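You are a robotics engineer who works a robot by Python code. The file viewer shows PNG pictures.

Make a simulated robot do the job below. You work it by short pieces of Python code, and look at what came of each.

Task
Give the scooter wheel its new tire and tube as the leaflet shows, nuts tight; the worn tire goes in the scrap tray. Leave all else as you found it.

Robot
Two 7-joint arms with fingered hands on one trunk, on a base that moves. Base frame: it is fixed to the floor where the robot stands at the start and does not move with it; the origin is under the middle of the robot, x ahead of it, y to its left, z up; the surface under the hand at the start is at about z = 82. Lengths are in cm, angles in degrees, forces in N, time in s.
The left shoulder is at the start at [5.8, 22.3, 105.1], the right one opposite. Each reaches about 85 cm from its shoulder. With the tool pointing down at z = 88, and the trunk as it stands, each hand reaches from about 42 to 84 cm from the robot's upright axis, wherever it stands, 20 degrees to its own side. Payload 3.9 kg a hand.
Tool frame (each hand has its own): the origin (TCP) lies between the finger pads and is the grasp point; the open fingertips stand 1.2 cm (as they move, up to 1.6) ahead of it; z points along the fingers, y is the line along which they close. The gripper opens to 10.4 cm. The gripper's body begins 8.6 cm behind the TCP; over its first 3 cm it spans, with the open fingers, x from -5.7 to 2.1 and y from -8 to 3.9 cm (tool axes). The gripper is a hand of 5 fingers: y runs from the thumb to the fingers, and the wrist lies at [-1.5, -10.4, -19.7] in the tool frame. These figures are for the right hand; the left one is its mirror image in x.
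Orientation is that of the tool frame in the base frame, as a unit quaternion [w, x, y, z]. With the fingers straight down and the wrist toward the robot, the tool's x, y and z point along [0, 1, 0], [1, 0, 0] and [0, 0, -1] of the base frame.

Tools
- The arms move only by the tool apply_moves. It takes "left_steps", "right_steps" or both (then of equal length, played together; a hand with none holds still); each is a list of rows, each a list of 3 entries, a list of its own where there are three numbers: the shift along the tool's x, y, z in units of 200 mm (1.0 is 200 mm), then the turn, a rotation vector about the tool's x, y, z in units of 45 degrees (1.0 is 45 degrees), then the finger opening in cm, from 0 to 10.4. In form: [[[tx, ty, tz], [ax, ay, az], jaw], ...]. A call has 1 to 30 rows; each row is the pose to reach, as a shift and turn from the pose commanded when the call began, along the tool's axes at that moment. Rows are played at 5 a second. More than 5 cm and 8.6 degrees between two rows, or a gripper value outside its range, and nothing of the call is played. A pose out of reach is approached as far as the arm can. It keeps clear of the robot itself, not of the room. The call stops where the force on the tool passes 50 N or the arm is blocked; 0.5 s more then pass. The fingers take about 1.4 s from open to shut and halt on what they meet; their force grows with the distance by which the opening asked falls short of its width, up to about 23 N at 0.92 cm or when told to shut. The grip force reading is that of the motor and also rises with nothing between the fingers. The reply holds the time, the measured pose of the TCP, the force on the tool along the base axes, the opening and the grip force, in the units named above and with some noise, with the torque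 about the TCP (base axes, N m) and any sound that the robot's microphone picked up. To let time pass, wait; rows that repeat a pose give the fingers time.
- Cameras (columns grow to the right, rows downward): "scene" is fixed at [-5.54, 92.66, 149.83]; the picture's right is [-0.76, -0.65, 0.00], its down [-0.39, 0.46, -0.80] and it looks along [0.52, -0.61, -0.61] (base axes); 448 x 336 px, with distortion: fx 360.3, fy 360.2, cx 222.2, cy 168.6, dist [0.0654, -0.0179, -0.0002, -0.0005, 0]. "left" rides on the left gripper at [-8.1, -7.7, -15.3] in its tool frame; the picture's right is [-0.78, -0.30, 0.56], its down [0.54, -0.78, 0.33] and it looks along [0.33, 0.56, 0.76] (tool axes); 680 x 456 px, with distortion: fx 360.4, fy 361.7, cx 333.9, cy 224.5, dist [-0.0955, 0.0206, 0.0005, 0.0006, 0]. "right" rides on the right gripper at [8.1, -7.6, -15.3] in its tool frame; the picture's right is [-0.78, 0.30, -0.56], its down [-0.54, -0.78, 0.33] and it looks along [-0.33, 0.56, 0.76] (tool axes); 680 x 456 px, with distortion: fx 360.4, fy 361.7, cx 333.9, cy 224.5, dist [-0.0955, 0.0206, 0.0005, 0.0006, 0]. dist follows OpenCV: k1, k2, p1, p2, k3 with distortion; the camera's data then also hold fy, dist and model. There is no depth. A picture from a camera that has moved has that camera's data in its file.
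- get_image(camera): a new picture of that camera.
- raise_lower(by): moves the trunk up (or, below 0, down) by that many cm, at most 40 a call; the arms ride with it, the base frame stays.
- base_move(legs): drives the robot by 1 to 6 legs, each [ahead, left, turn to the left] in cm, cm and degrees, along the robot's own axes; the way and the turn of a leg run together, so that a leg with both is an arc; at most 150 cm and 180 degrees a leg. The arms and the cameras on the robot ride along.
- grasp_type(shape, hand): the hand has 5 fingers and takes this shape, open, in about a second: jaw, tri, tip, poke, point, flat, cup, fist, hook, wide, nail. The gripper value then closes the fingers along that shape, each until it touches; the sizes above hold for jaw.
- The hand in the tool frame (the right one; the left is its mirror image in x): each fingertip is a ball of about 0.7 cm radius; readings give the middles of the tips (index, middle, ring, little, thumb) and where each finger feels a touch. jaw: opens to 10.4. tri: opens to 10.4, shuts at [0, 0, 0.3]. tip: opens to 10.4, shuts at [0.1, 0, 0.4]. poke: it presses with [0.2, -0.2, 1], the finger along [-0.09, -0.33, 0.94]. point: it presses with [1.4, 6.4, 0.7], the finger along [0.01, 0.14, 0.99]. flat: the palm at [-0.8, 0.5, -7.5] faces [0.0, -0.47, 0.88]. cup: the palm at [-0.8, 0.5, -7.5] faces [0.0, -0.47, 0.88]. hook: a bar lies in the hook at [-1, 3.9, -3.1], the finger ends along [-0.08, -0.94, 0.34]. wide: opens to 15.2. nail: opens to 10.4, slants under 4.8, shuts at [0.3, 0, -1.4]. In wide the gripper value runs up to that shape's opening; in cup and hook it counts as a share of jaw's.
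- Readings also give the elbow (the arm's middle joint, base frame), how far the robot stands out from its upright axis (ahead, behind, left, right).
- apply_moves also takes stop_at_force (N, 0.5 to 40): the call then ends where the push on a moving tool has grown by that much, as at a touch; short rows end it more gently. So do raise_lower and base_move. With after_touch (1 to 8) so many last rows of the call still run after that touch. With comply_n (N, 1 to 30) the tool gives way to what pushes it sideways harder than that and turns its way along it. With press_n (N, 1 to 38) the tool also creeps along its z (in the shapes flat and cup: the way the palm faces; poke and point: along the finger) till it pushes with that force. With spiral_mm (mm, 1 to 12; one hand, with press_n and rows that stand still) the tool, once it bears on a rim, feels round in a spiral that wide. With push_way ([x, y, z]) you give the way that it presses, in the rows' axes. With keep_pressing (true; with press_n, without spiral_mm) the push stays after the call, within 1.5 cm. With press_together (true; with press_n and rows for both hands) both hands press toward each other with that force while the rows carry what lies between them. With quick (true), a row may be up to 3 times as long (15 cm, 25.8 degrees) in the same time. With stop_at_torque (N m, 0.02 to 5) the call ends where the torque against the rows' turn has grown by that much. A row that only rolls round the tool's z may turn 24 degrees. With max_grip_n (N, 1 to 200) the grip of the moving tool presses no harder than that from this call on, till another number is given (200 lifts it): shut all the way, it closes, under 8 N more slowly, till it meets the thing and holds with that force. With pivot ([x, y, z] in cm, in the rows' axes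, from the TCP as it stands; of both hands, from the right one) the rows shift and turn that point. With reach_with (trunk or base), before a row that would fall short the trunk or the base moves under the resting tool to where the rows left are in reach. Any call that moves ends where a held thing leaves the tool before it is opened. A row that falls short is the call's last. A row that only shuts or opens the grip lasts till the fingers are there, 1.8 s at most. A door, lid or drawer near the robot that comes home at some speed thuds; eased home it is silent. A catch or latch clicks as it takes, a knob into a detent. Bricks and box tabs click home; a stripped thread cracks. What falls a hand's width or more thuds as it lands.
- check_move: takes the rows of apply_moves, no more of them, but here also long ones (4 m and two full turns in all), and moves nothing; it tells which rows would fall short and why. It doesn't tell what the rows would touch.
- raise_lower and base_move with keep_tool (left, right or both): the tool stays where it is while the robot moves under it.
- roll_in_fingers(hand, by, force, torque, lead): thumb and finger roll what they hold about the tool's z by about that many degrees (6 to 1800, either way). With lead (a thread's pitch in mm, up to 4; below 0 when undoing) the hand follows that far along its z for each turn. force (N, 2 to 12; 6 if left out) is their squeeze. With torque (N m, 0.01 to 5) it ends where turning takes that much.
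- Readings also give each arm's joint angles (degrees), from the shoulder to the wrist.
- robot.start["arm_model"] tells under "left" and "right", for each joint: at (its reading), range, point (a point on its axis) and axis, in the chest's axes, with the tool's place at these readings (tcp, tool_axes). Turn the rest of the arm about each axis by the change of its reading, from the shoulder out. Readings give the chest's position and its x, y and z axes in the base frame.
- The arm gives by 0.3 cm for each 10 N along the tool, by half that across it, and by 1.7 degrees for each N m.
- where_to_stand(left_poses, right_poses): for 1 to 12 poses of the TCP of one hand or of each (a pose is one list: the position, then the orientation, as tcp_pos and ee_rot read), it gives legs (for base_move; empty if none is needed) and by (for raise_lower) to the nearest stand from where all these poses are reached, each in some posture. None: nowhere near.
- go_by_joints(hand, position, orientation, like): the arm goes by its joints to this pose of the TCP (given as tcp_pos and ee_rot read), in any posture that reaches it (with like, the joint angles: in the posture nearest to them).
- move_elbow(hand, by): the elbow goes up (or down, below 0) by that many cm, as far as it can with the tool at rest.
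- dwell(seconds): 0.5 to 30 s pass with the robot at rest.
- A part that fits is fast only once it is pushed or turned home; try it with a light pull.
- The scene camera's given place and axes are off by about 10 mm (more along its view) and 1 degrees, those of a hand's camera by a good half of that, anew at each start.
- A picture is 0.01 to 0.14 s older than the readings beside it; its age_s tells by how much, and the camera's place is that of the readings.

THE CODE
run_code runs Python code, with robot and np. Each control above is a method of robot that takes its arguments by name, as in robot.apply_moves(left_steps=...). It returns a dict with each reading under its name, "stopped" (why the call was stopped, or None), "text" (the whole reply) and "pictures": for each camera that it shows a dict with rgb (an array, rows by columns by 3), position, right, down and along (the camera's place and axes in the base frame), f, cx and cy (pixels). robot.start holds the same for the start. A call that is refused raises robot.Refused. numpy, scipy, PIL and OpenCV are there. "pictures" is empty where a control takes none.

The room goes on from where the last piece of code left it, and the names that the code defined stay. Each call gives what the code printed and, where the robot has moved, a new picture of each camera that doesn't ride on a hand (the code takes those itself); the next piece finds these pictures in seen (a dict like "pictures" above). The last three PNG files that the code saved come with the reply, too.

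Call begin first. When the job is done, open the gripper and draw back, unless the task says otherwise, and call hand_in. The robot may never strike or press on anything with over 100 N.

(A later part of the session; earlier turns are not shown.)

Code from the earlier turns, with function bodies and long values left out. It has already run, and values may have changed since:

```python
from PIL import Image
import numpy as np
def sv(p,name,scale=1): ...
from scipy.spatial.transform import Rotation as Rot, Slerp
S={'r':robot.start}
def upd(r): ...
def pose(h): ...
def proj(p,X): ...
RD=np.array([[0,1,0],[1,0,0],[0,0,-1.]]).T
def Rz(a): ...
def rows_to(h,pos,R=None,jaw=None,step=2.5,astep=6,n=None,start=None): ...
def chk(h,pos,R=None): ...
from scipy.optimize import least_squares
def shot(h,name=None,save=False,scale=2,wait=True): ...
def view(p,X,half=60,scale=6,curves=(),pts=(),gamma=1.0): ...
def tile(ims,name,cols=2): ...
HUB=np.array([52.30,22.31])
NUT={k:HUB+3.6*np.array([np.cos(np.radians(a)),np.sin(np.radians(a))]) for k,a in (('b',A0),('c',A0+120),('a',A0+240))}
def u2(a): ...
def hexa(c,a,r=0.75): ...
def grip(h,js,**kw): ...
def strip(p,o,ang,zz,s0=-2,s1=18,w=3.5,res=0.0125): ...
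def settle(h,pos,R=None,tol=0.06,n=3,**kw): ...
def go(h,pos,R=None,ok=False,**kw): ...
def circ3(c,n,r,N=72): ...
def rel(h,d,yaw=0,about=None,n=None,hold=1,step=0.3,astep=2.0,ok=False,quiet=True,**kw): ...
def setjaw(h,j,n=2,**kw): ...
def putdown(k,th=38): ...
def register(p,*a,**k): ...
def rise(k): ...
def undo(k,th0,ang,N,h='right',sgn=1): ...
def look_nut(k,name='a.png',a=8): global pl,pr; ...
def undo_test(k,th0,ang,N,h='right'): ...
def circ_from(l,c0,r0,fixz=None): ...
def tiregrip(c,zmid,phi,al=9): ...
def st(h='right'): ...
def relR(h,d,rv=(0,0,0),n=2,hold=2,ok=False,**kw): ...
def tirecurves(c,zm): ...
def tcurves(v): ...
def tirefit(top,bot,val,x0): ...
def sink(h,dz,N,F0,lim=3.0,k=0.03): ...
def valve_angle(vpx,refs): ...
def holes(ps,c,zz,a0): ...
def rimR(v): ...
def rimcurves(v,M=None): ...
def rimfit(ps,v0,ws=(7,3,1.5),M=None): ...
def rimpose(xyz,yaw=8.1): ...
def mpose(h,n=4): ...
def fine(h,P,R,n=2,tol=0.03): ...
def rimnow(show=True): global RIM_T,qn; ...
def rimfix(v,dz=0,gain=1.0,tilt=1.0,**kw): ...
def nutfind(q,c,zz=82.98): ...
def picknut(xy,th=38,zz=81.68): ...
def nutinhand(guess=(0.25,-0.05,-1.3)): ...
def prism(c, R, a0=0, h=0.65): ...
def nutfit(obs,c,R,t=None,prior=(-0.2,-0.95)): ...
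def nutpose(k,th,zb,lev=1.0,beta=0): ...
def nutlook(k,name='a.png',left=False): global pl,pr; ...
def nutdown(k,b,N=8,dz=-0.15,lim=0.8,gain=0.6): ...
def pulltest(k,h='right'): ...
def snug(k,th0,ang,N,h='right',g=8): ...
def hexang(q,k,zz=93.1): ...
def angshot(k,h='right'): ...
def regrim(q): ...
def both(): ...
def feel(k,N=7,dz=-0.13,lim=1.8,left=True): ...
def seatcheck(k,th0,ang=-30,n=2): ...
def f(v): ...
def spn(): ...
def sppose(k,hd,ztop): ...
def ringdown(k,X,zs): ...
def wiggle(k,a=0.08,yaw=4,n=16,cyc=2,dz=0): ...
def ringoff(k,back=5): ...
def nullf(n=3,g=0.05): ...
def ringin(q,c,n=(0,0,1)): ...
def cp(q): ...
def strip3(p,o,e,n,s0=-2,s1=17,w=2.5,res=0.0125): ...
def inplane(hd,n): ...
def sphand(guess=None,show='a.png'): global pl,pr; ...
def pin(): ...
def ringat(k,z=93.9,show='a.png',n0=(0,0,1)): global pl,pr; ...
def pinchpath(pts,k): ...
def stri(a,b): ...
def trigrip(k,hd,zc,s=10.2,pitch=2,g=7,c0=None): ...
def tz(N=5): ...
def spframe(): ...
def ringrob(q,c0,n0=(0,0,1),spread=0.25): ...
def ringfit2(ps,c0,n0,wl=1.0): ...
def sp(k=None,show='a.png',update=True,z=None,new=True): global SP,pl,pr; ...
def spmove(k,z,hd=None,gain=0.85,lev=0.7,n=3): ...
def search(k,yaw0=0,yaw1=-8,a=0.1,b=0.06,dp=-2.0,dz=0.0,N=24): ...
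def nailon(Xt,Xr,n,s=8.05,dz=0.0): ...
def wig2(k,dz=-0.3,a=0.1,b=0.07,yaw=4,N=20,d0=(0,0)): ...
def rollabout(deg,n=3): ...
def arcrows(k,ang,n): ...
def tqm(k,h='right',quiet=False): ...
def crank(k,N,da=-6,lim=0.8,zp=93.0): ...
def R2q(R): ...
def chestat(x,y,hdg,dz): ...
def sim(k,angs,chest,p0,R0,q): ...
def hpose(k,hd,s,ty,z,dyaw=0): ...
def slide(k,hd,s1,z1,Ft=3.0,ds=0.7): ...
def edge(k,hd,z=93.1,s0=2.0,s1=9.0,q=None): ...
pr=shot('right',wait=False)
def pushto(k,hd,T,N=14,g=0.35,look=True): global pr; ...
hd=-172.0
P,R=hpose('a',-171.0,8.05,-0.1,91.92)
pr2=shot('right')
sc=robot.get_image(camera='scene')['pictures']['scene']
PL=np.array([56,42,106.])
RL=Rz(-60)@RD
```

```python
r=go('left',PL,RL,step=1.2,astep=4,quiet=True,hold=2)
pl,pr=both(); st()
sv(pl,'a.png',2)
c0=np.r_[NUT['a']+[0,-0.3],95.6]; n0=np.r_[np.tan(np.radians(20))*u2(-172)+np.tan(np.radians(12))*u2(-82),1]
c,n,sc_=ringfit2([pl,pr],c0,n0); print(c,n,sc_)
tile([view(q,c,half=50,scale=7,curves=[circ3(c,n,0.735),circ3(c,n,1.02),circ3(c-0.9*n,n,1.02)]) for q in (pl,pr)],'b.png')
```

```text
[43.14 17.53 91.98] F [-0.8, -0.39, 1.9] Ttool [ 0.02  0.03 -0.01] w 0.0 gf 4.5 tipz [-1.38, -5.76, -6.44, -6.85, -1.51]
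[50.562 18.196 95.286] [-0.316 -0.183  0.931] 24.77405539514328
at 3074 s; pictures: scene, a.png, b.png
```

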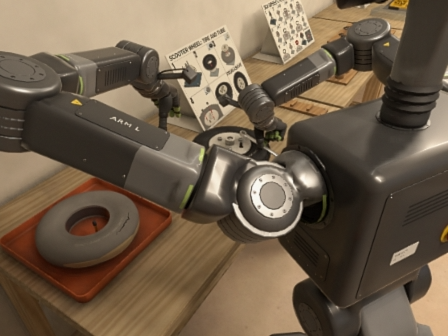

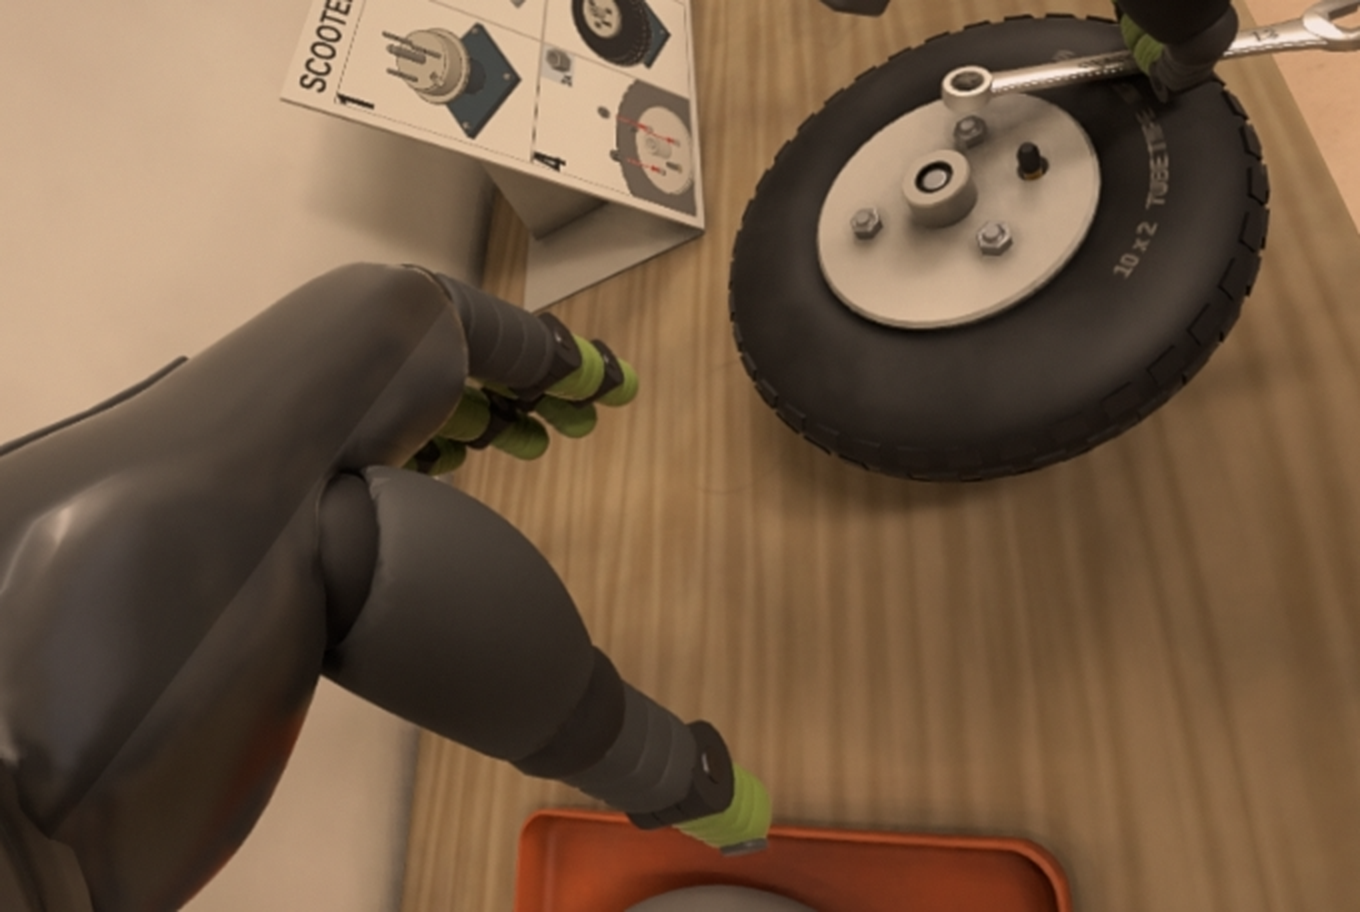

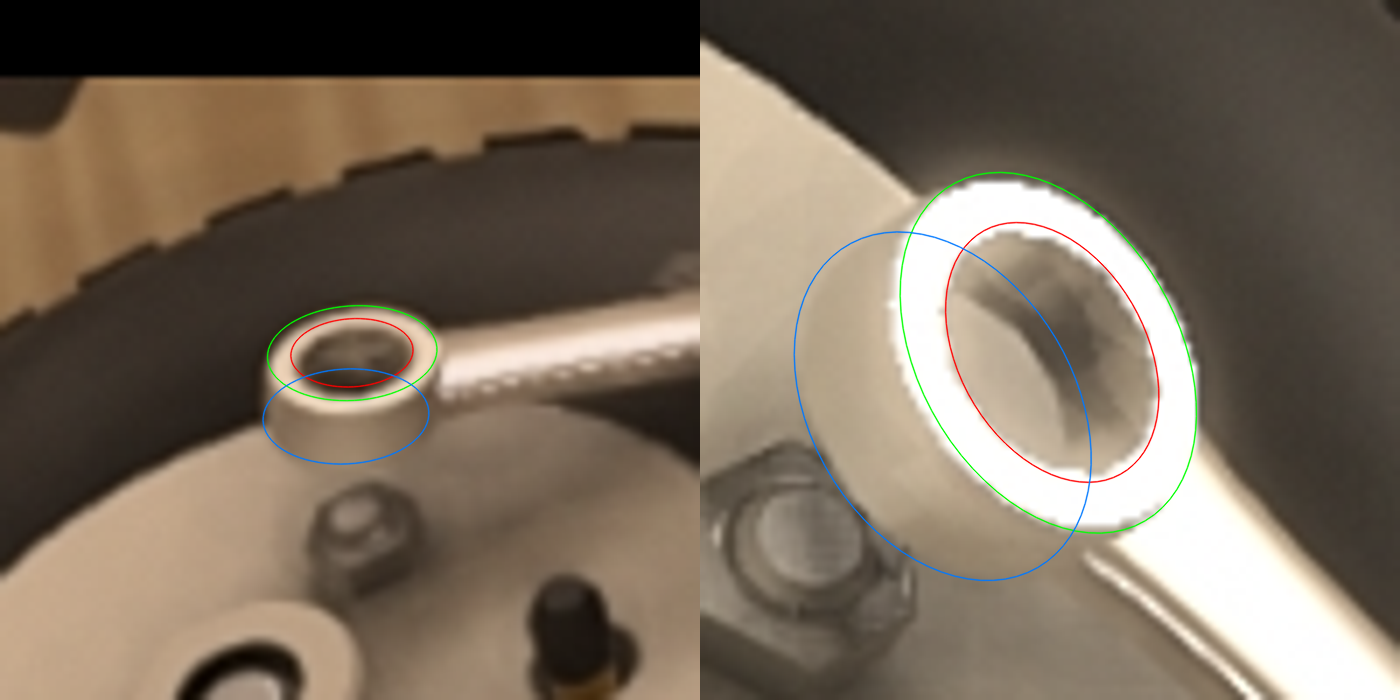

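```python
r=rel('right',0.35*n,n=4,hold=2); st()
r=setjaw('right',2.4,n=4)
pl,pr=both(); st()
c,n,sc_=ringfit2([pl,pr],c,n); print(c,n,sc_,pl.get('reg'),pr.get('reg'))
o=c-0.25*n; e=inplane(-174,n); f_=np.cross(n,e)
tile([strip3(q,o,e,n,s0=-2,s1=16,w=2.2,res=0.0125) for q in (pr,pl)],'a.png',cols=1)
```

```text
[43.03 17.55 92.32] F [-0.12, 0.62, 0.06] Ttool [ 0.    0.04 -0.  ] w 0.0 gf 5.0 tipz [-1.38, -5.76, -6.44, -6.85, -1.51]
[43.03 17.55 92.31] F [0.53, -0.48, -0.37] Ttool [0.01 0.05 0.03] w 2.46 gf 0.1 tipz [-1.47, -4.73, -5.52, -6.22, -1.49]
[50.574 17.943 95.1  ] [-0.314 -0.164  0.935] 25.889321212352936 [-0.009 -0.038  0.   ] [-0.039  0.001  0.   ]
at 3077 s; pictures: scene, a.png
```

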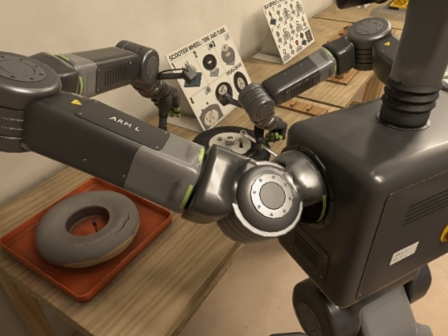

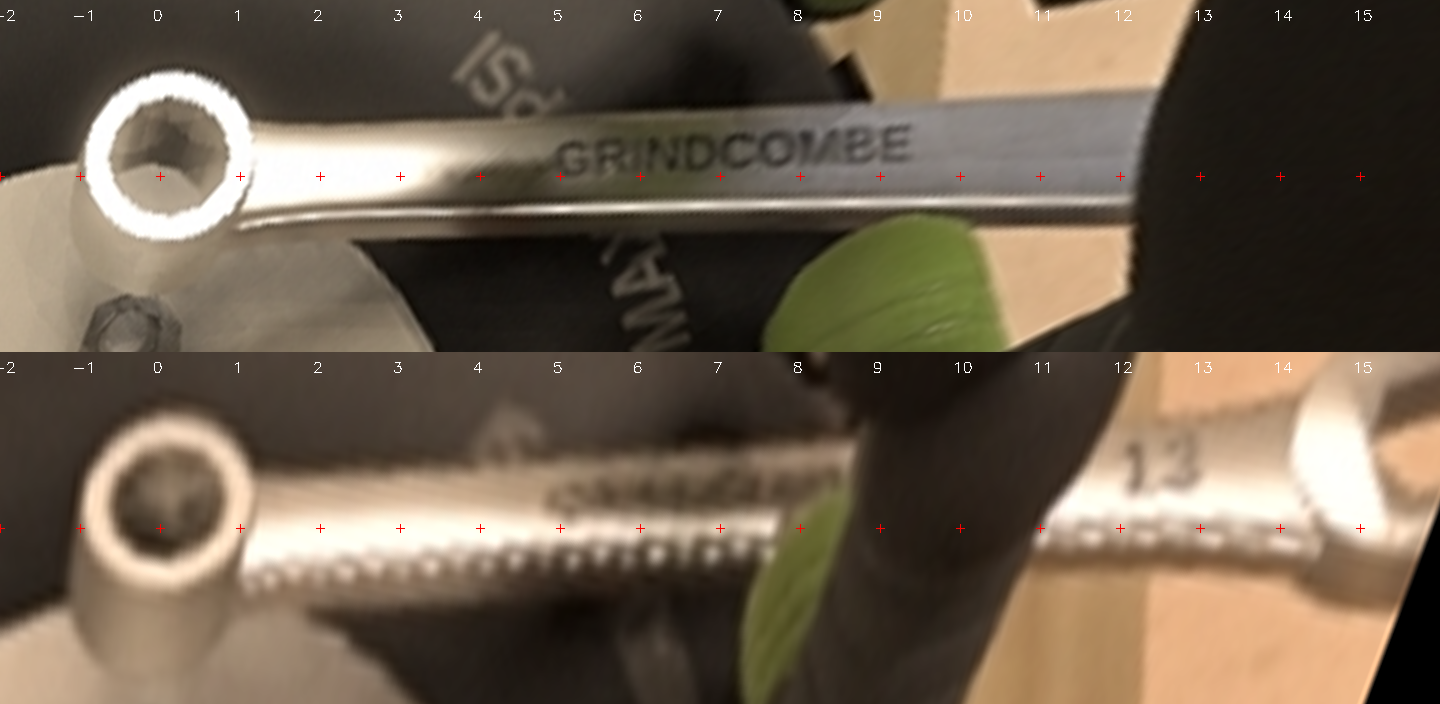

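```python
def fitshank(obs,c,n,hd0):
    """obs: (picture, (s,t) in the strip, true s)"""
    U=[(q,proj(q,o+a[0]*e+a[1]*f_)[0],s) for q,a,s in obs]
    def mk(v):
        ee=np.r_[np.cos(v[1])*u2(np.degrees(v[0])),np.sin(v[1])]; nn=n-ee*(ee@n); nn/=np.linalg.norm(nn); return ee,nn,c+v[2:5]-0.28*nn
    def f(v):
        ee,nn,oo=mk(v); return np.r_[np.concatenate([proj(q,oo+s*ee)[0]-u for q,u,s in U]),v[2:5]*8]
    s=least_squares(f,np.r_[np.radians(hd0),-0.3,0,0,0]); print('hd %.1f pitch %.1f'%tuple(np.degrees(s.x[:2])),s.x[2:],s.fun.round(1)); return mk(s.x)
print(stri((5.15,0.2),(5.1,0.36)))
ee,nn,oo=fitshank([(pr,(4.95,0.19),4.7),(pr,(9.4,0.42),8.77),(pl,(4.85,0.35),4.7),(pl,(12.5,0.8),11.8)],c,n,-172)
top=oo+8.05*ee; print(top,nn,ee,pin(),np.linalg.norm(top[:2]-HUB))
tile([strip3(q,oo,ee,nn,s0=-2,s1=16,w=2.2,res=0.0125) for q in (pr,pl)],'a.png',cols=1)
```

```text
(array([45.921, 17.481, 93.463]), [0.01, 0.01])
hd -174.3 pitch -15.8 [-0.031 -0.032 -0.026] [ 0.1 -0.2  0.1  0.7  0.4  0.1 -1.2 -0.4 -0.2 -0.3 -0.2]
[42.907 17.192 92.615] [-0.255 -0.159  0.954] [-0.958 -0.095 -0.272] [43.118 17.64  93.23 ] 10.69705797564786
at 3077 s; pictures: a.png
```

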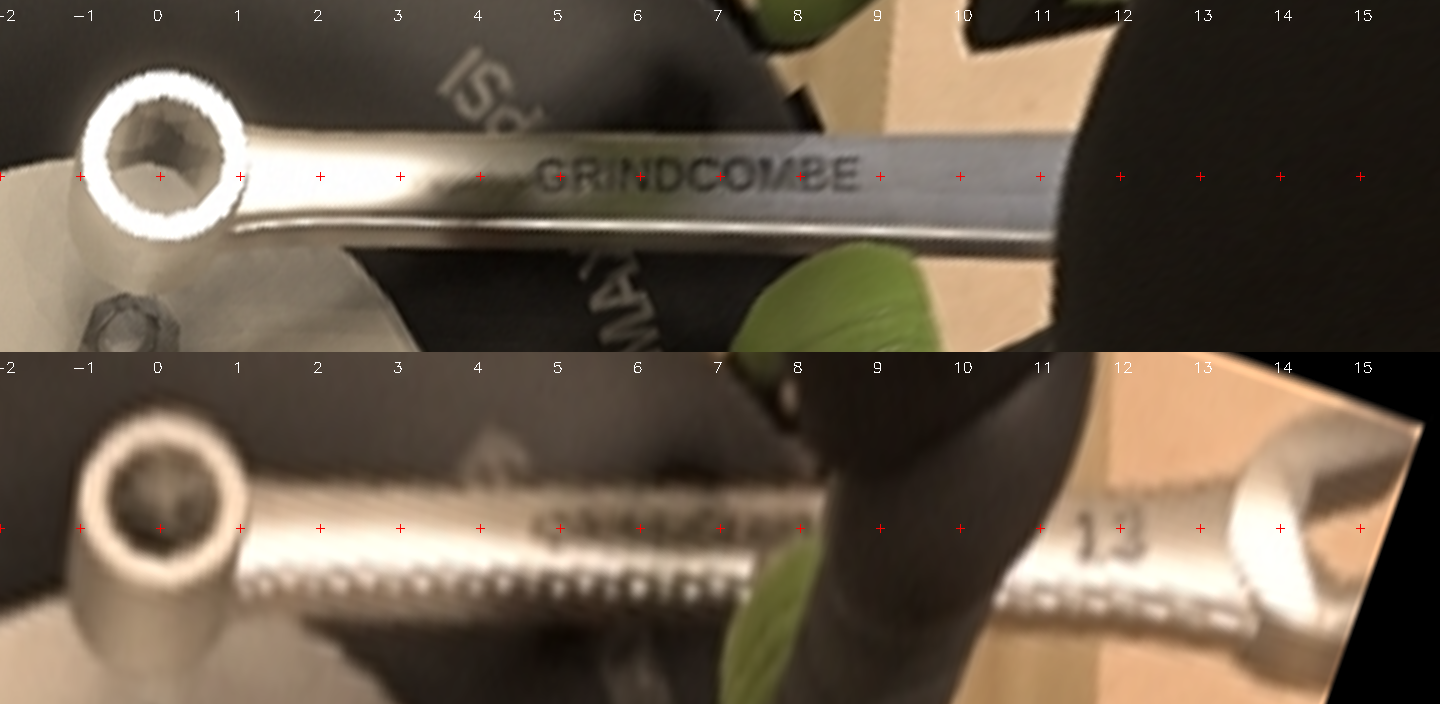

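```python
n,top=nailon(oo+6.8*ee,oo+0.25*nn,nn,s=8.05)
pl,pr=both(); st()
tile([view(q,top,half=70,scale=5,pts=[top]) for q in (pr,pl)],'a.png')
```

```text
L 6.8000000000000025 e.n -6.791886061724896e-16
[43.108 17.239 91.523]
[42.95 17.19 92.16] F [-0.2, -0.9, -0.7] Ttool [ 0.   -0.01 -0.01] w 2.46 gf 0.1 tipz [-1.47, -4.73, -5.52, -6.22, -1.49]
[43.25 17.29 91.33] F [-0.3, 0.1, 0.4] Ttool [0.04 0.01 0.03] w 2.48 gf 0.1 tipz [-1.47, -4.73, -5.52, -6.22, -1.49]
[ 0.088 -0.006  0.229] [[0.58, 1.51, -0.69], None, None, None, None]
[43.23 17.3  91.32] F [-0.05, -0.38, 0.58] Ttool [ 0.    0.02 -0.01] w 2.48 gf 0.0 tipz [-1.47, -4.73, -5.52, -6.22, -1.49]
at 3086 s; pictures: scene, a.png
```

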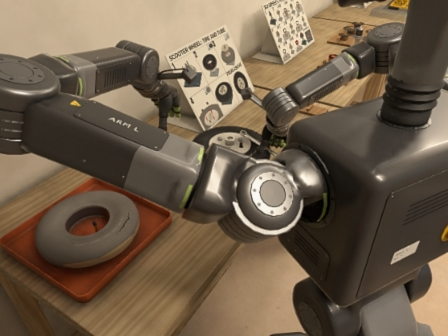

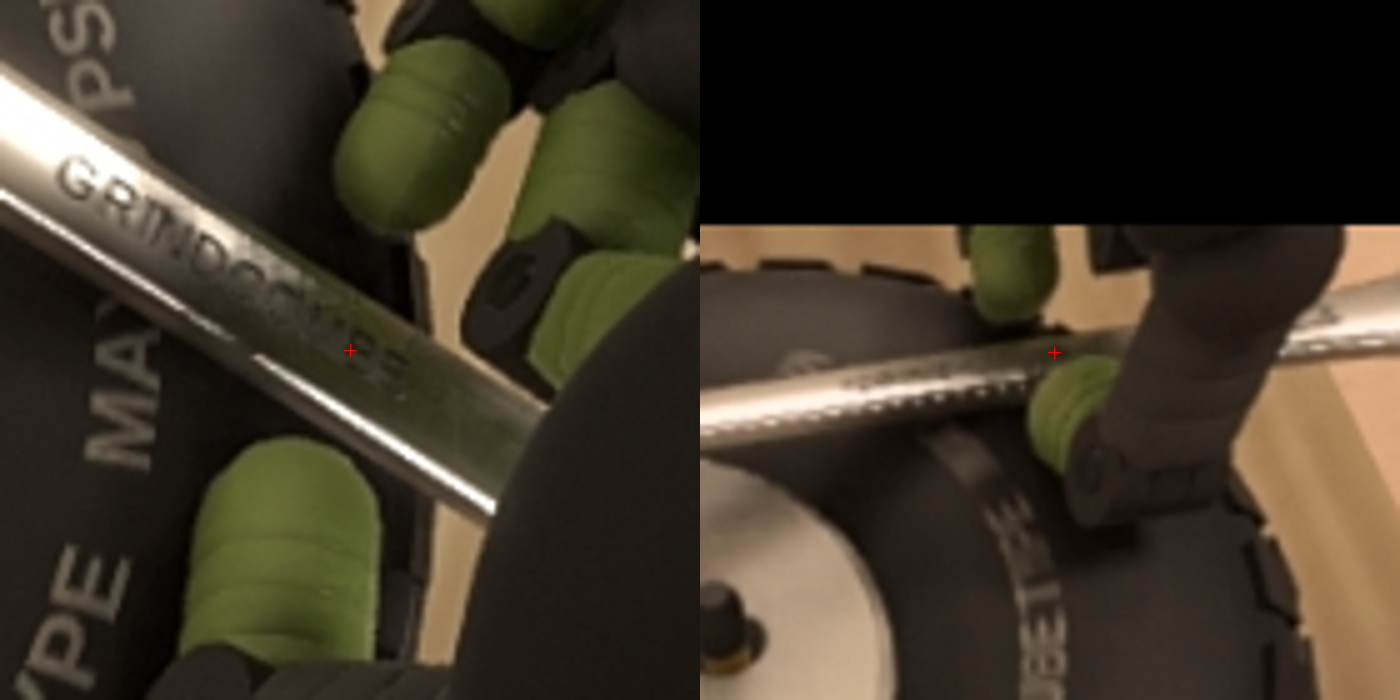

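```python
r=relR('right',-0.07*n,n=2,hold=2); st()
r=grip('right',[1.9,1.6,0,0,0],max_grip_n=5); r=upd(robot.dwell(seconds=0.5)); st(); print(S['r'].get('right_touch'))
SP={'c':np.array([8.1,-0.1,-1.55]),'n':np.array([0,0,-1.])}
USEL=True; c=sp()
```

```text
[43.24 17.24 91.36] F [-1.64, -1.91, 2.56] Ttool [-0.06  0.05 -0.  ] w 2.35 gf 0.0 tipz [-1.3, -4.73, -5.52, -6.22, -1.49]
right t 3089.8 pos [43.26, 17.3, 91.32] q [-0.073, 0.986, 0.06, 0.135] F [-0.6, -2.2, 2.0] T [0.02, -0.02, 0.0] w 1.01 gf 5.0 stop None
   >> left_mean force: [0.06, -0.02, -0.04]
   >> right_mean force: [-0.53, -1.16, 1.27]
   >> right_touch: [[0.12, 0.82, -0.89], -, -, -, [0.15, -0.73, -0.83]]
   >> right joints allow a turn about the tool's z of: [30.0, -360.0]
   tips [[0.3, 1.25, -1.49], [-0.77, -0.39, -5.44], [-2.48, -0.73, -6.13], [-3.6, -0.81, -6.82], [0.24, -1.29, -1.45]]
[43.26 17.31 91.32] F [-1.13, -1.66, 1.63] Ttool [ 0.02  0.01 -0.04] w 1.01 gf 5.1 tipz [-1.49, -5.66, -6.39, -6.89, -1.45]
[[0.14, 0.8, -0.91], None, None, None, [0.07, -0.8, -0.93]]
c [50.57 18.05] z 94.94 hd -174.4 pitch 14.3 roll 8.1 | tool [ 8.05 -0.12 -1.46] [0.02 0.01] sc 26.8 pin 92.23 w 1.01 F [-0.6, -1.09, 1.33] [-0.95, -0.92]
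at 3091 s; pictures: scene, a.png
```

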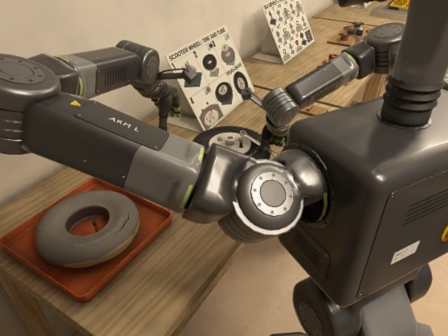

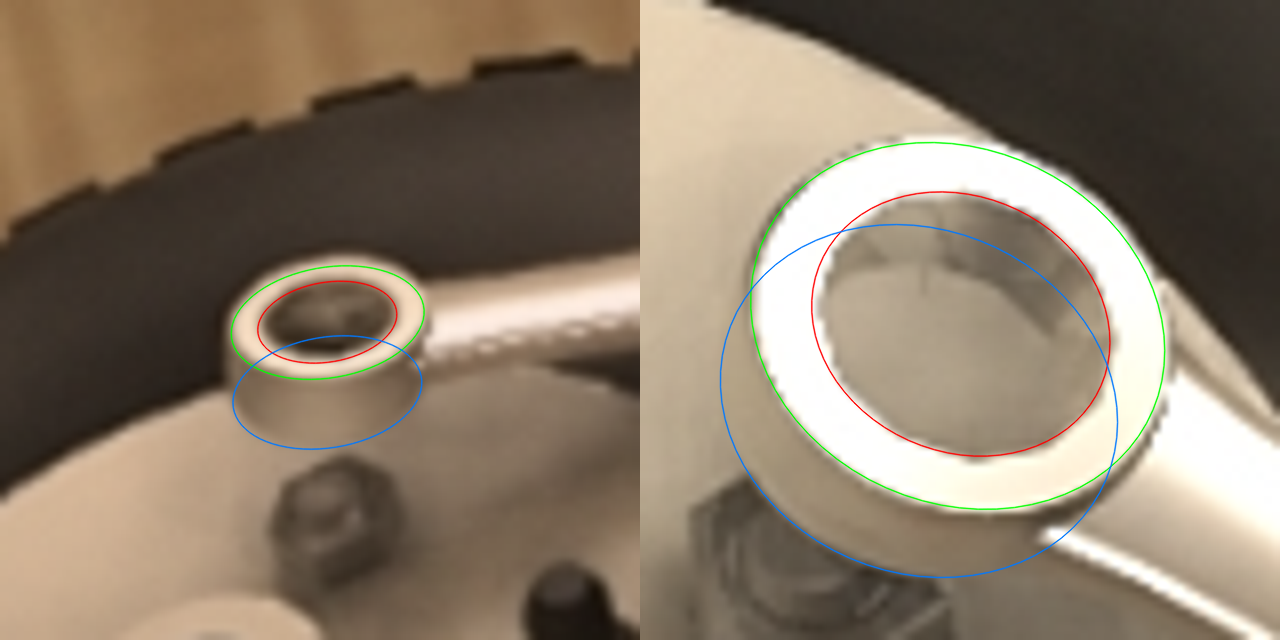

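```python
r=relR('right',0.8*n,n=5,hold=2); st(); print(S['r'].get('right_touch'))
r=grip('right',[0,0,0],max_grip_n=9)
c=sp()
```

```text
[43.02 17.26 91.99] F [-0.24, -0.08, -0.49] Ttool [ 0.02 -0.01 -0.01] w 0.96 gf 5.0 tipz [-1.42, -5.66, -6.39, -6.89, -1.45]
[[0.01, 0.56, -0.77], None, None, None, [-0.1, -0.82, -0.77]]
right t 3093.0 pos [43.03, 17.25, 92.02] q [-0.073, 0.986, 0.061, 0.134] F [0.1, -0.1, -0.9] T [0.0, -0.02, -0.03] w 0.86 gf 9.2 stop None
   >> left_mean force: [0.1, 0.28, 0.08]
   >> right_mean force: [-0.12, -0.11, -0.57]
   >> right_touch: [[0.06, 0.58, -0.76], -, -, -, [-0.11, -0.76, -0.8]]
   >> right joints allow a turn about the tool's z of: [30.0, -360.0]
   tips [[0.19, 1.04, -1.26], [-0.9, -0.32, -5.83], [-2.41, -0.45, -6.41], [-3.69, -0.46, -7.05], [0.24, -1.29, -1.45]]
c [50.56 17.92] z 95.09 hd -174.8 pitch 12.8 roll 8.4 | tool [ 8.15  0.04 -0.89] [0.05 0.01] sc 26.5 pin 92.93 w 0.86 F [-0.12, -0.09, -0.63] [-0.82, -0.84]
at 3094 s; pictures: scene, a.png
```

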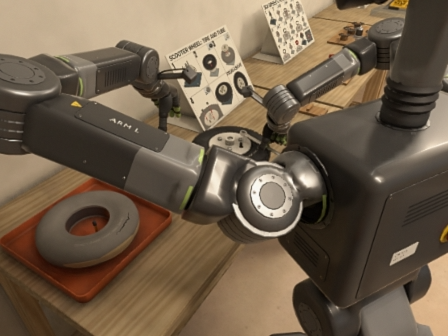

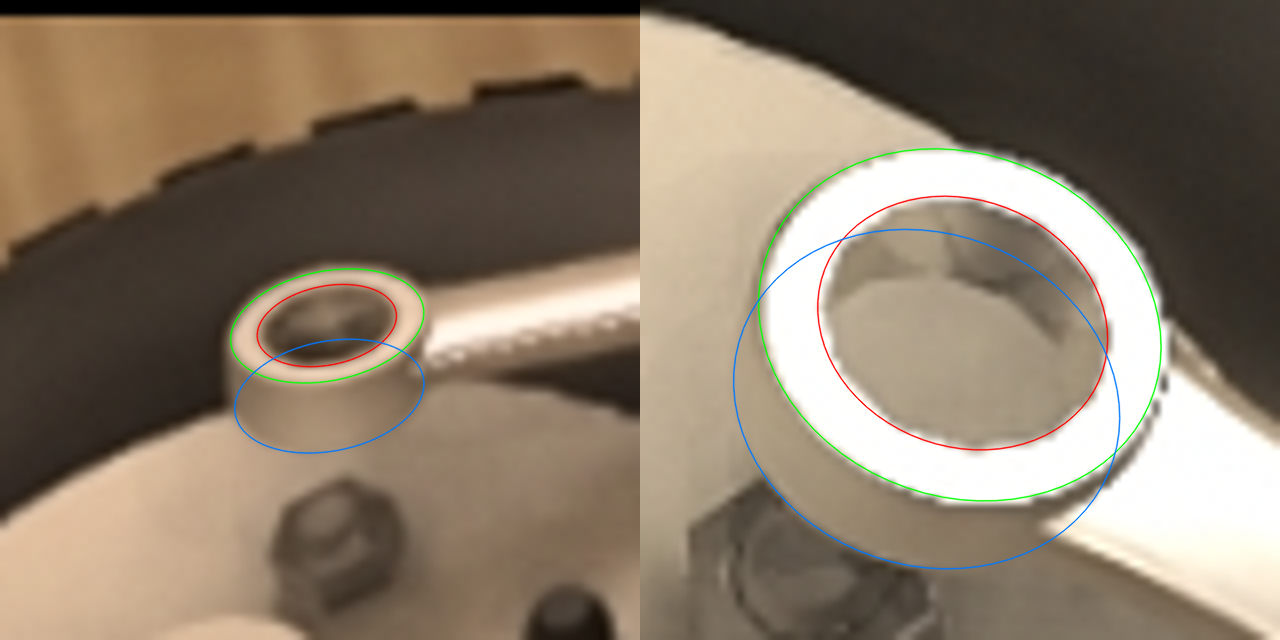

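```python
print('hex',[(k,hexang(pr,k),hexang(pl,k)) for k in 'abc'])
r=rel('right',[0,0,1.6],step=0.3,hold=1)
P,R=sppose('a',-170,96.6); r=go('right',P,R,step=0.4,astep=1.5,quiet=True,hold=2)
c=sp()
P,R=sppose('c',-139.5,96.6); print(P)
rows=rows_to('right',P,R,None,n=3)
p0,R0=pose('right')
for h_ in range(-150,-231,-10):
    Pk,Rk=sppose('c',h_,93.5); rows.append([list(R0.T@(Pk-p0)/20),list(Rot.from_matrix(R0.T@Rk).as_rotvec(degrees=True)/45),0.0])
print(robot.check_move(right_steps=rows)['text'])
```

```text
hex [('a', np.float64(6.0), np.float64(16.5)), ('b', np.float64(48.0), np.float64(51.0)), ('c', np.float64(39.0), np.float64(13.5))]
c [51.1  18.99] z 96.77 hd -171.3 pitch 2.6 roll -3.6 | tool [ 8.14  0.22 -1.04] [ 0.   -0.05] sc 22.4 pin 96.26 w 0.79 F [-0.17, -0.1, -0.5] [-0.76, -0.66]
[43.909 19.828 95.536]
right hand would fall short: row 12 (row 12: the arm would meet the robot's body; short by 1.1 cm and 8.0 degrees; another posture of the arm reaches the last pose; with reach_with the robot looks for a place from which the rows are in reach)
right fingertips at the last pose, as now bent (base frame): [[44.1, 30.3, 93.7], [44.0, 31.9, 98.4], [43.1, 33.2, 99.1], [42.3, 34.2, 99.6], [45.9, 31.9, 93.9]]
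at 3099 s; pictures: scene, a.png
```

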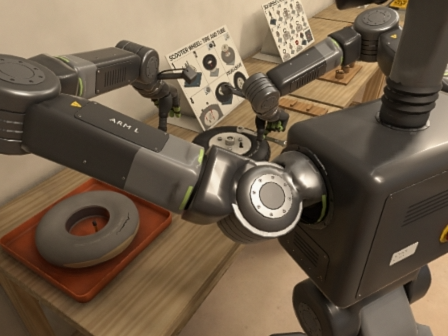

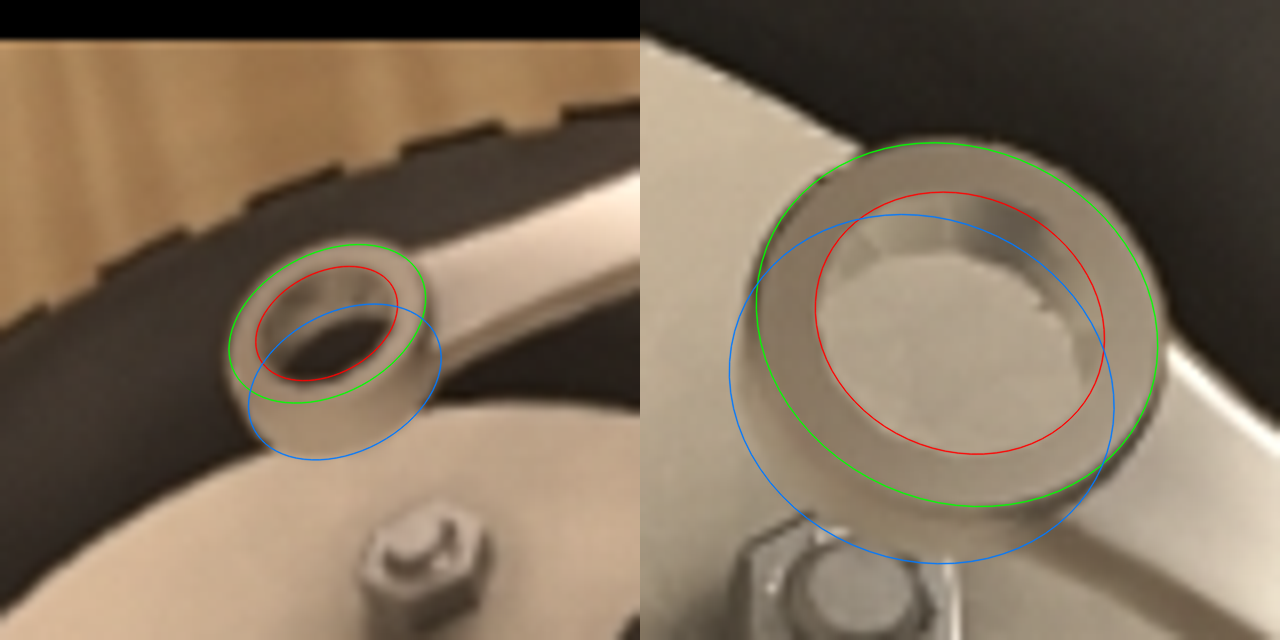

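```python
P,R=sppose('c',-140,96.3); r=go('right',P,R,step=0.4,astep=2,quiet=True,hold=2)
c=sp('c'); print(S['r'].get('right_touch'), hexang(pr,'c'),hexang(pl,'c'))
tile([view(q,np.r_[NUT['c'],93.1],half=30,scale=11,curves=[np.c_[hexa(NUT['c'],40,0.74),np.full(6,93.1)]]) for q in (pr,pl)],'b.png')
```

```text
off [-0.16  0.05] z 95.97 hd -139.9 pitch -0.7 roll -0.5 | tool [ 8.16  0.23 -0.6 ] [ 0.02 -0.07] sc 19.9 pin 96.28 w 0.76 F [-0.23, -0.29, -0.51] [-0.69, -0.63]
[[-0.07, 0.6, -0.69], None, None, None, [-0.02, -0.76, -0.63]] 40.5 33.0
at 3103 s; pictures: scene, a.png, b.png
```

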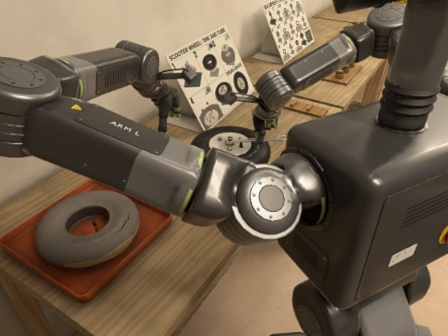

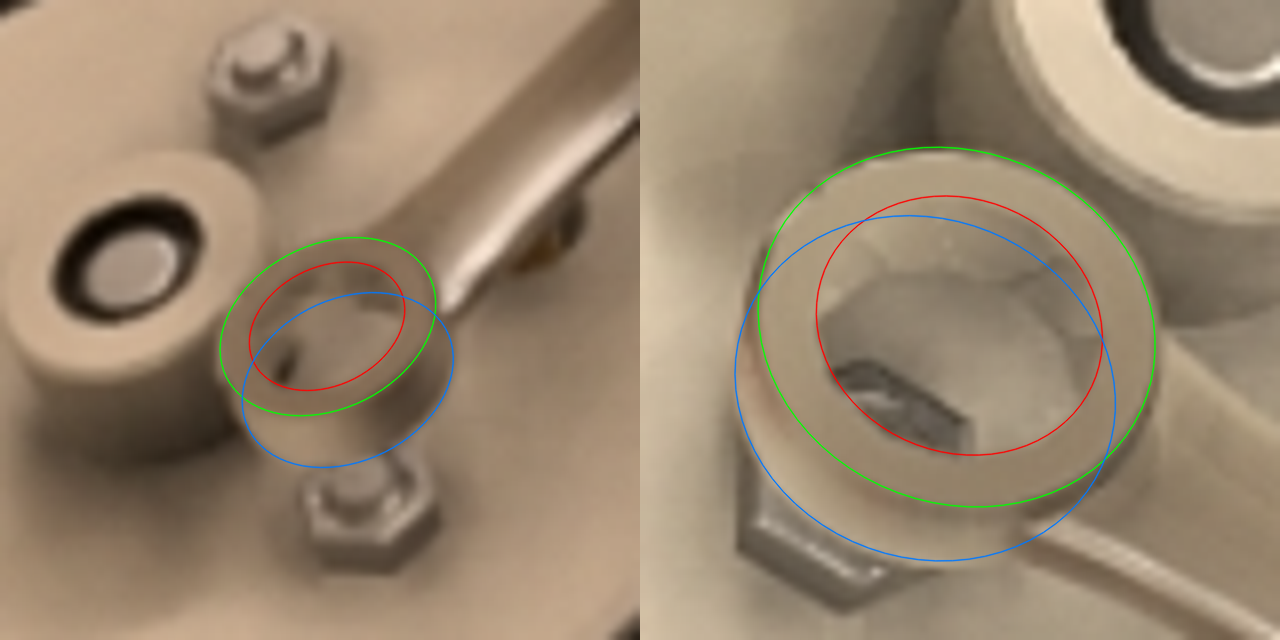

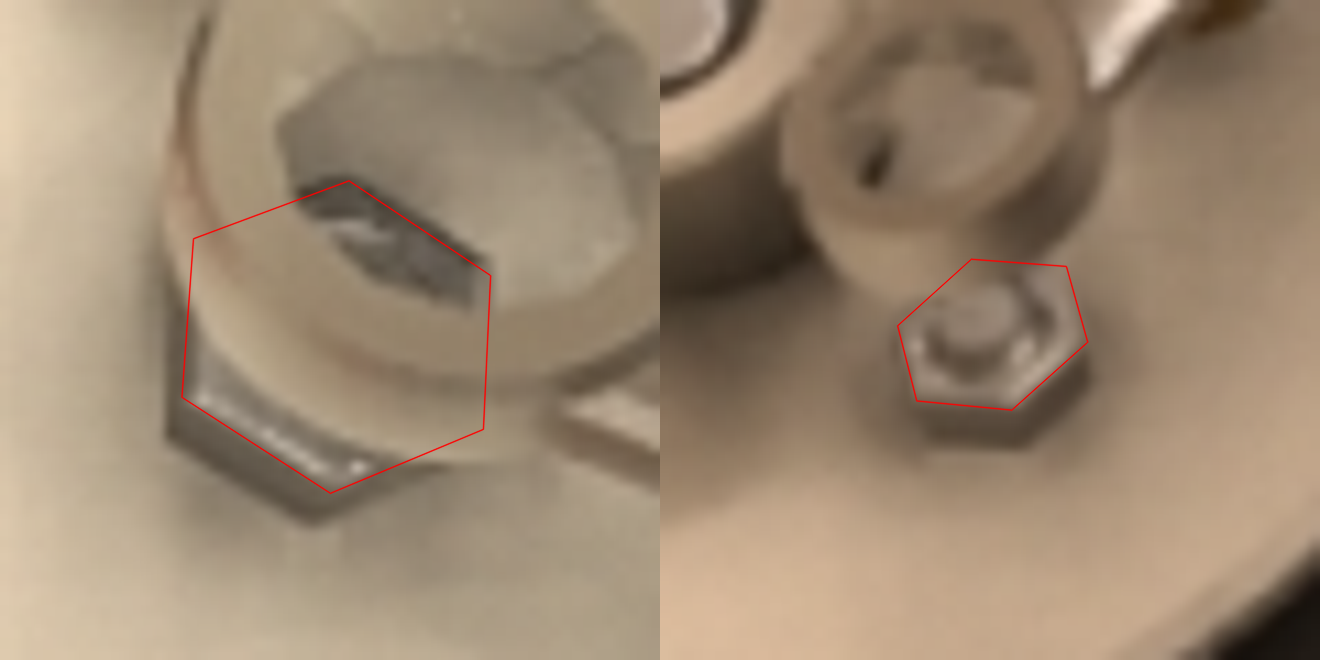

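```python
spmove('c',94.35,hd=-140,lev=0,n=6); c=sp('c',show=None)
spmove('c',94.0,hd=-140,lev=0,n=3); c=sp('c')
```

```text
off [-0.05  0.02] z 94.44 hd -139.2 pitch -1.6 roll -0.4 | tool [ 8.16  0.12 -0.77] [ 0.03 -0.06] sc 23.1 pin 94.58 w 0.76 F [-0.09, 0.0, -0.59] [-0.68, -0.65]
off [ 0.08 -0.09] z 94.13 hd -140.1 pitch -0.3 roll 5.0 | tool [ 8.06  0.16 -1.  ] [0.   0.03] sc 24.4 pin 94.06 w 0.69 F [0.67, 0.14, -0.65] [-0.71, -0.67]
at 3107 s; pictures: scene, a.png
```

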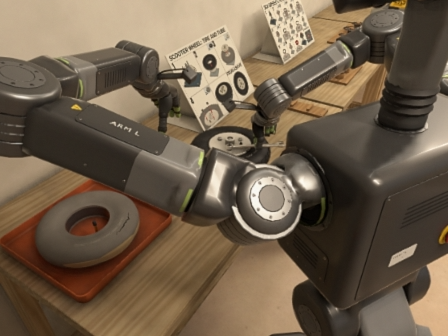

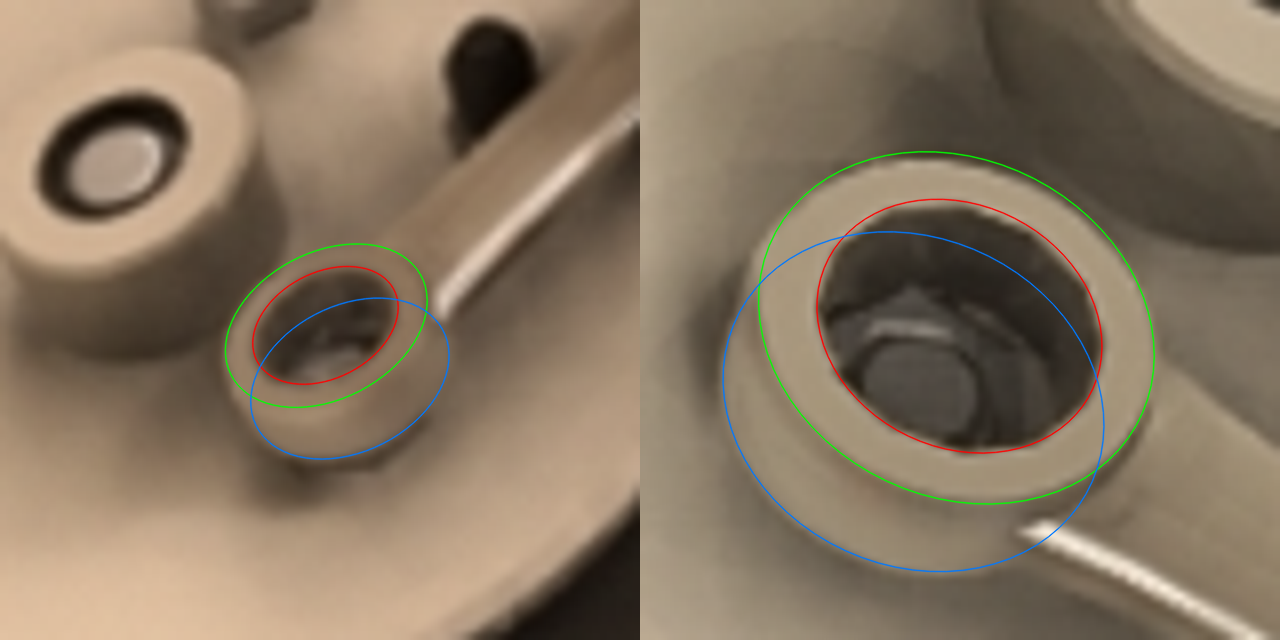

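```python
wig2('c',dz=-0.5,d0=(-0.06,0.06),a=0.08,b=0.06,yaw=3,N=18); c=sp('c')
```

```text
off [-0.15  0.14] z 94.16 hd -138.8 pitch 1.9 roll 5.6 | tool [ 8.13 -0.07 -1.52] [-0.03  0.04] sc 24.0 pin 93.56 w 0.72 F [0.07, 0.08, -0.84] [-0.72, -0.67]
at 3112 s; pictures: scene, a.png
```

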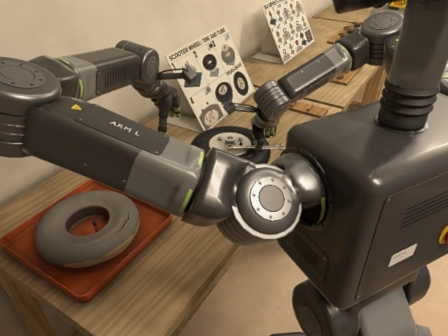

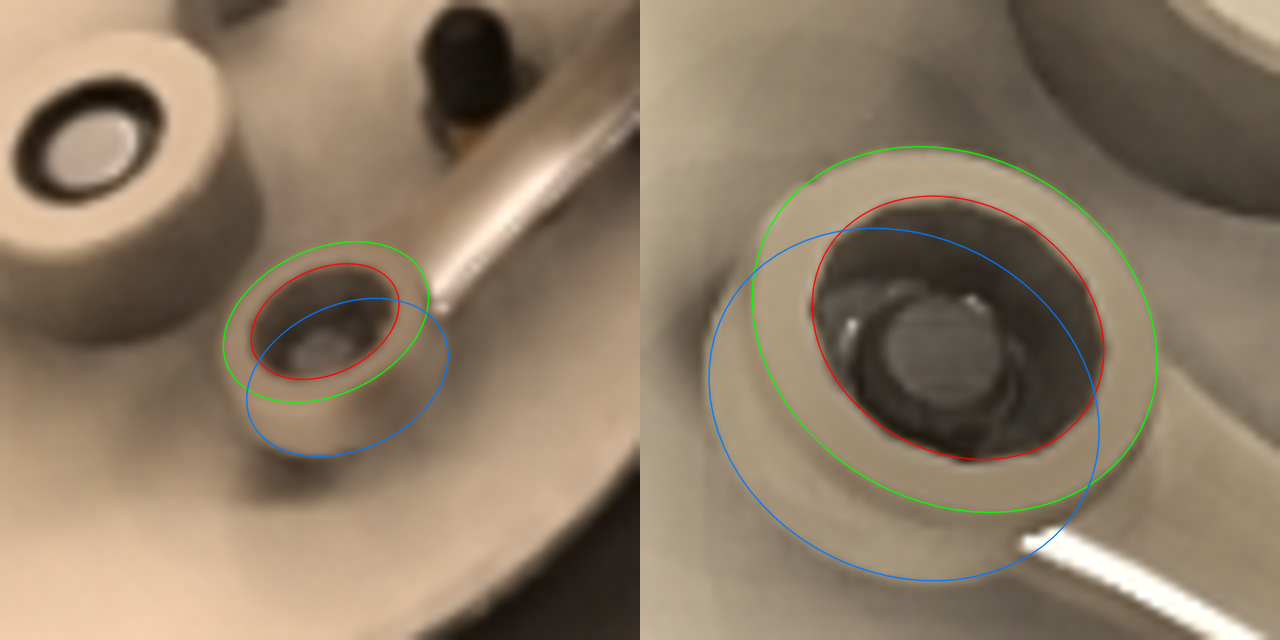

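```python
print(pl.get('reg'),pr.get('reg'))
Z=np.array([0,0,1.])
cur=[circ3(np.r_[NUT['c'],93.38],Z,0.33),circ3(np.r_[HUB,94.26],Z,1.55),np.c_[hexa(NUT['a'],15,0.74),np.full(6,93.05)],np.c_[hexa(NUT['b'],49,0.74),np.full(6,93.05)],np.c_[hexa(NUT['c'],40,0.74),np.full(6,92.45)],circ3(np.r_[48.46,21.76,94.03],Z,0.35)]
a=view(pr,np.r_[(HUB+NUT['c'])/2,93],half=130,scale=4,curves=cur); b=view(pl,np.r_[(HUB+NUT['c'])/2,93],half=65,scale=8,curves=cur)
tile([a,b],'a.png')
```

```text
[-0.012 -0.048  0.   ] [-0.05   0.017  0.   ]
at 3112 s; pictures: none, as the robot has not moved
```

View a.png

```text
The path a.png is not an absolute path, it should start with `/`. Maybe you meant /a.png?
```

```python
Image.fromarray(a).save('a.png'); Image.fromarray(b).save('b.png')
import os; print(os.getcwd())
```

```text
/workdir/runs/start0
at 3112 s; pictures: a.png, b.png
```

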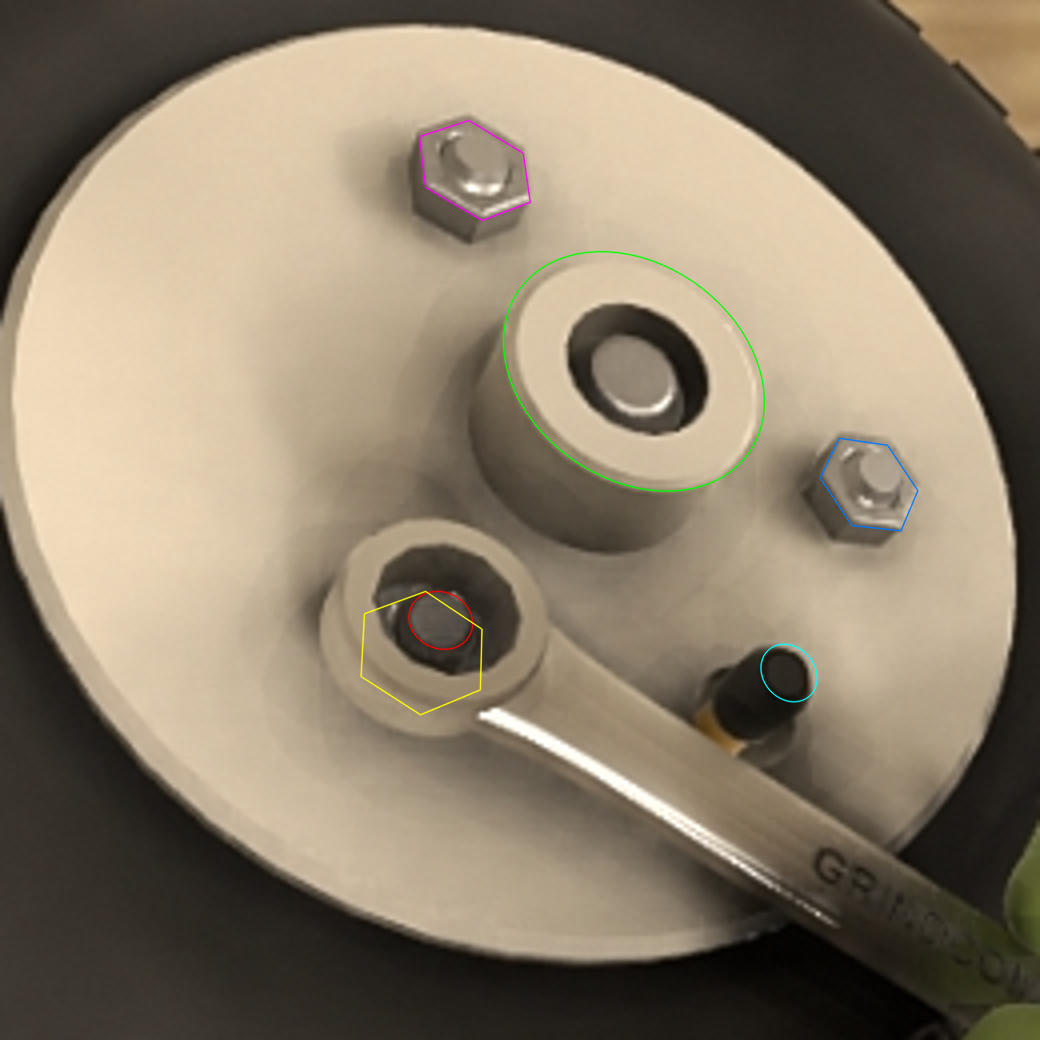

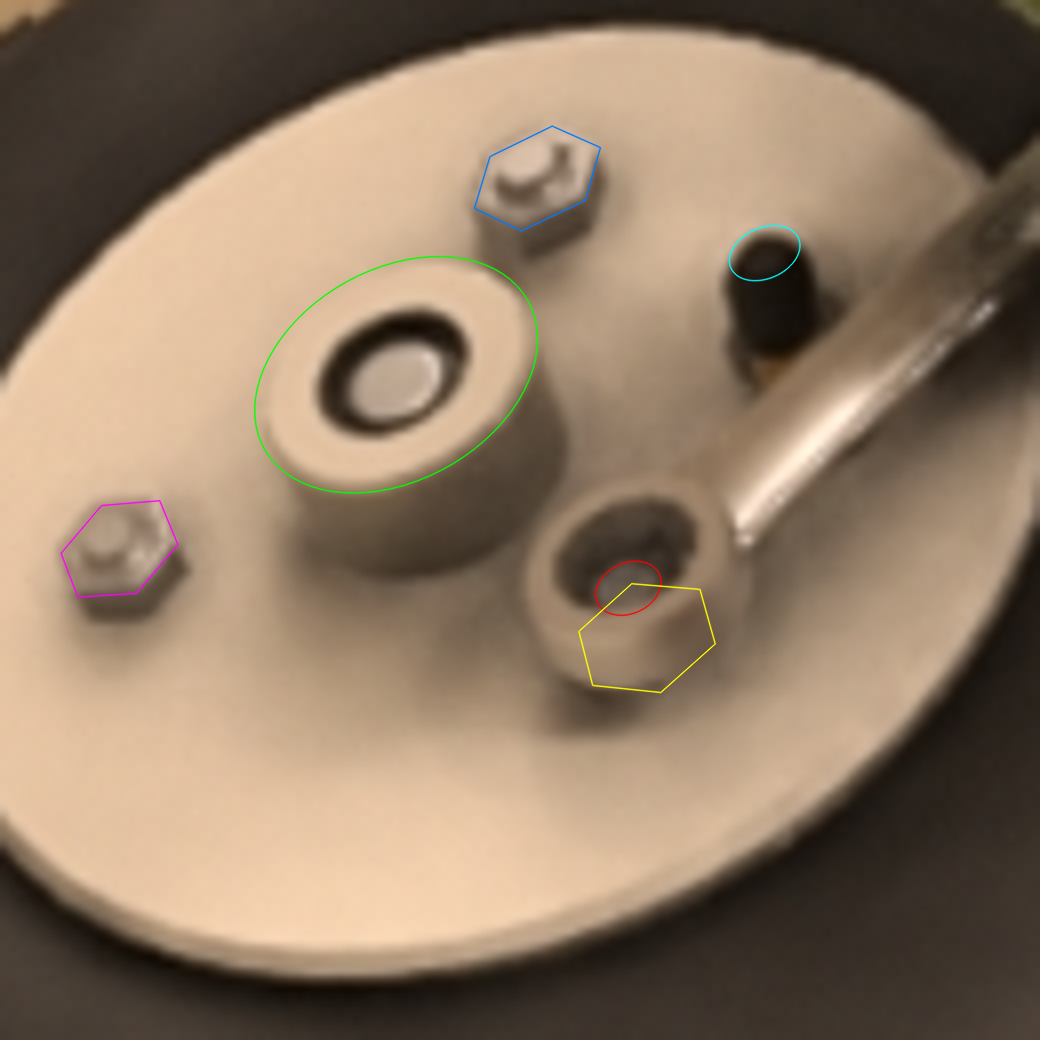

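```python
PL=np.array([67,34,104.]); RL=Rz(-118)@RD
q=chk('left',PL,RL)
if 'every row' in q['text']:
    r=go('left',PL,RL,step=1.0,astep=4,quiet=True,hold=2)
    c=sp('c'); sv(pl,'b.png',1)
```

```text
left hand would fall short: row 7, 8, 9, 10 (row 7: joint 1, 2 at its end (1 is at the shoulder); short by 0.4 cm and 2.0 degrees; another posture of the arm reaches the last pose; with reach_with the robot looks for a place from which the rows are in reach)
left fingertips at the last pose, as now bent (base frame): [[63.8, 29.2, 103.8], [65.2, 28.3, 103.8], [66.7, 27.4, 104.2], [68.1, 27.0, 106.1], [69.8, 39.2, 104.0]]
at 3112 s; pictures: scene
```

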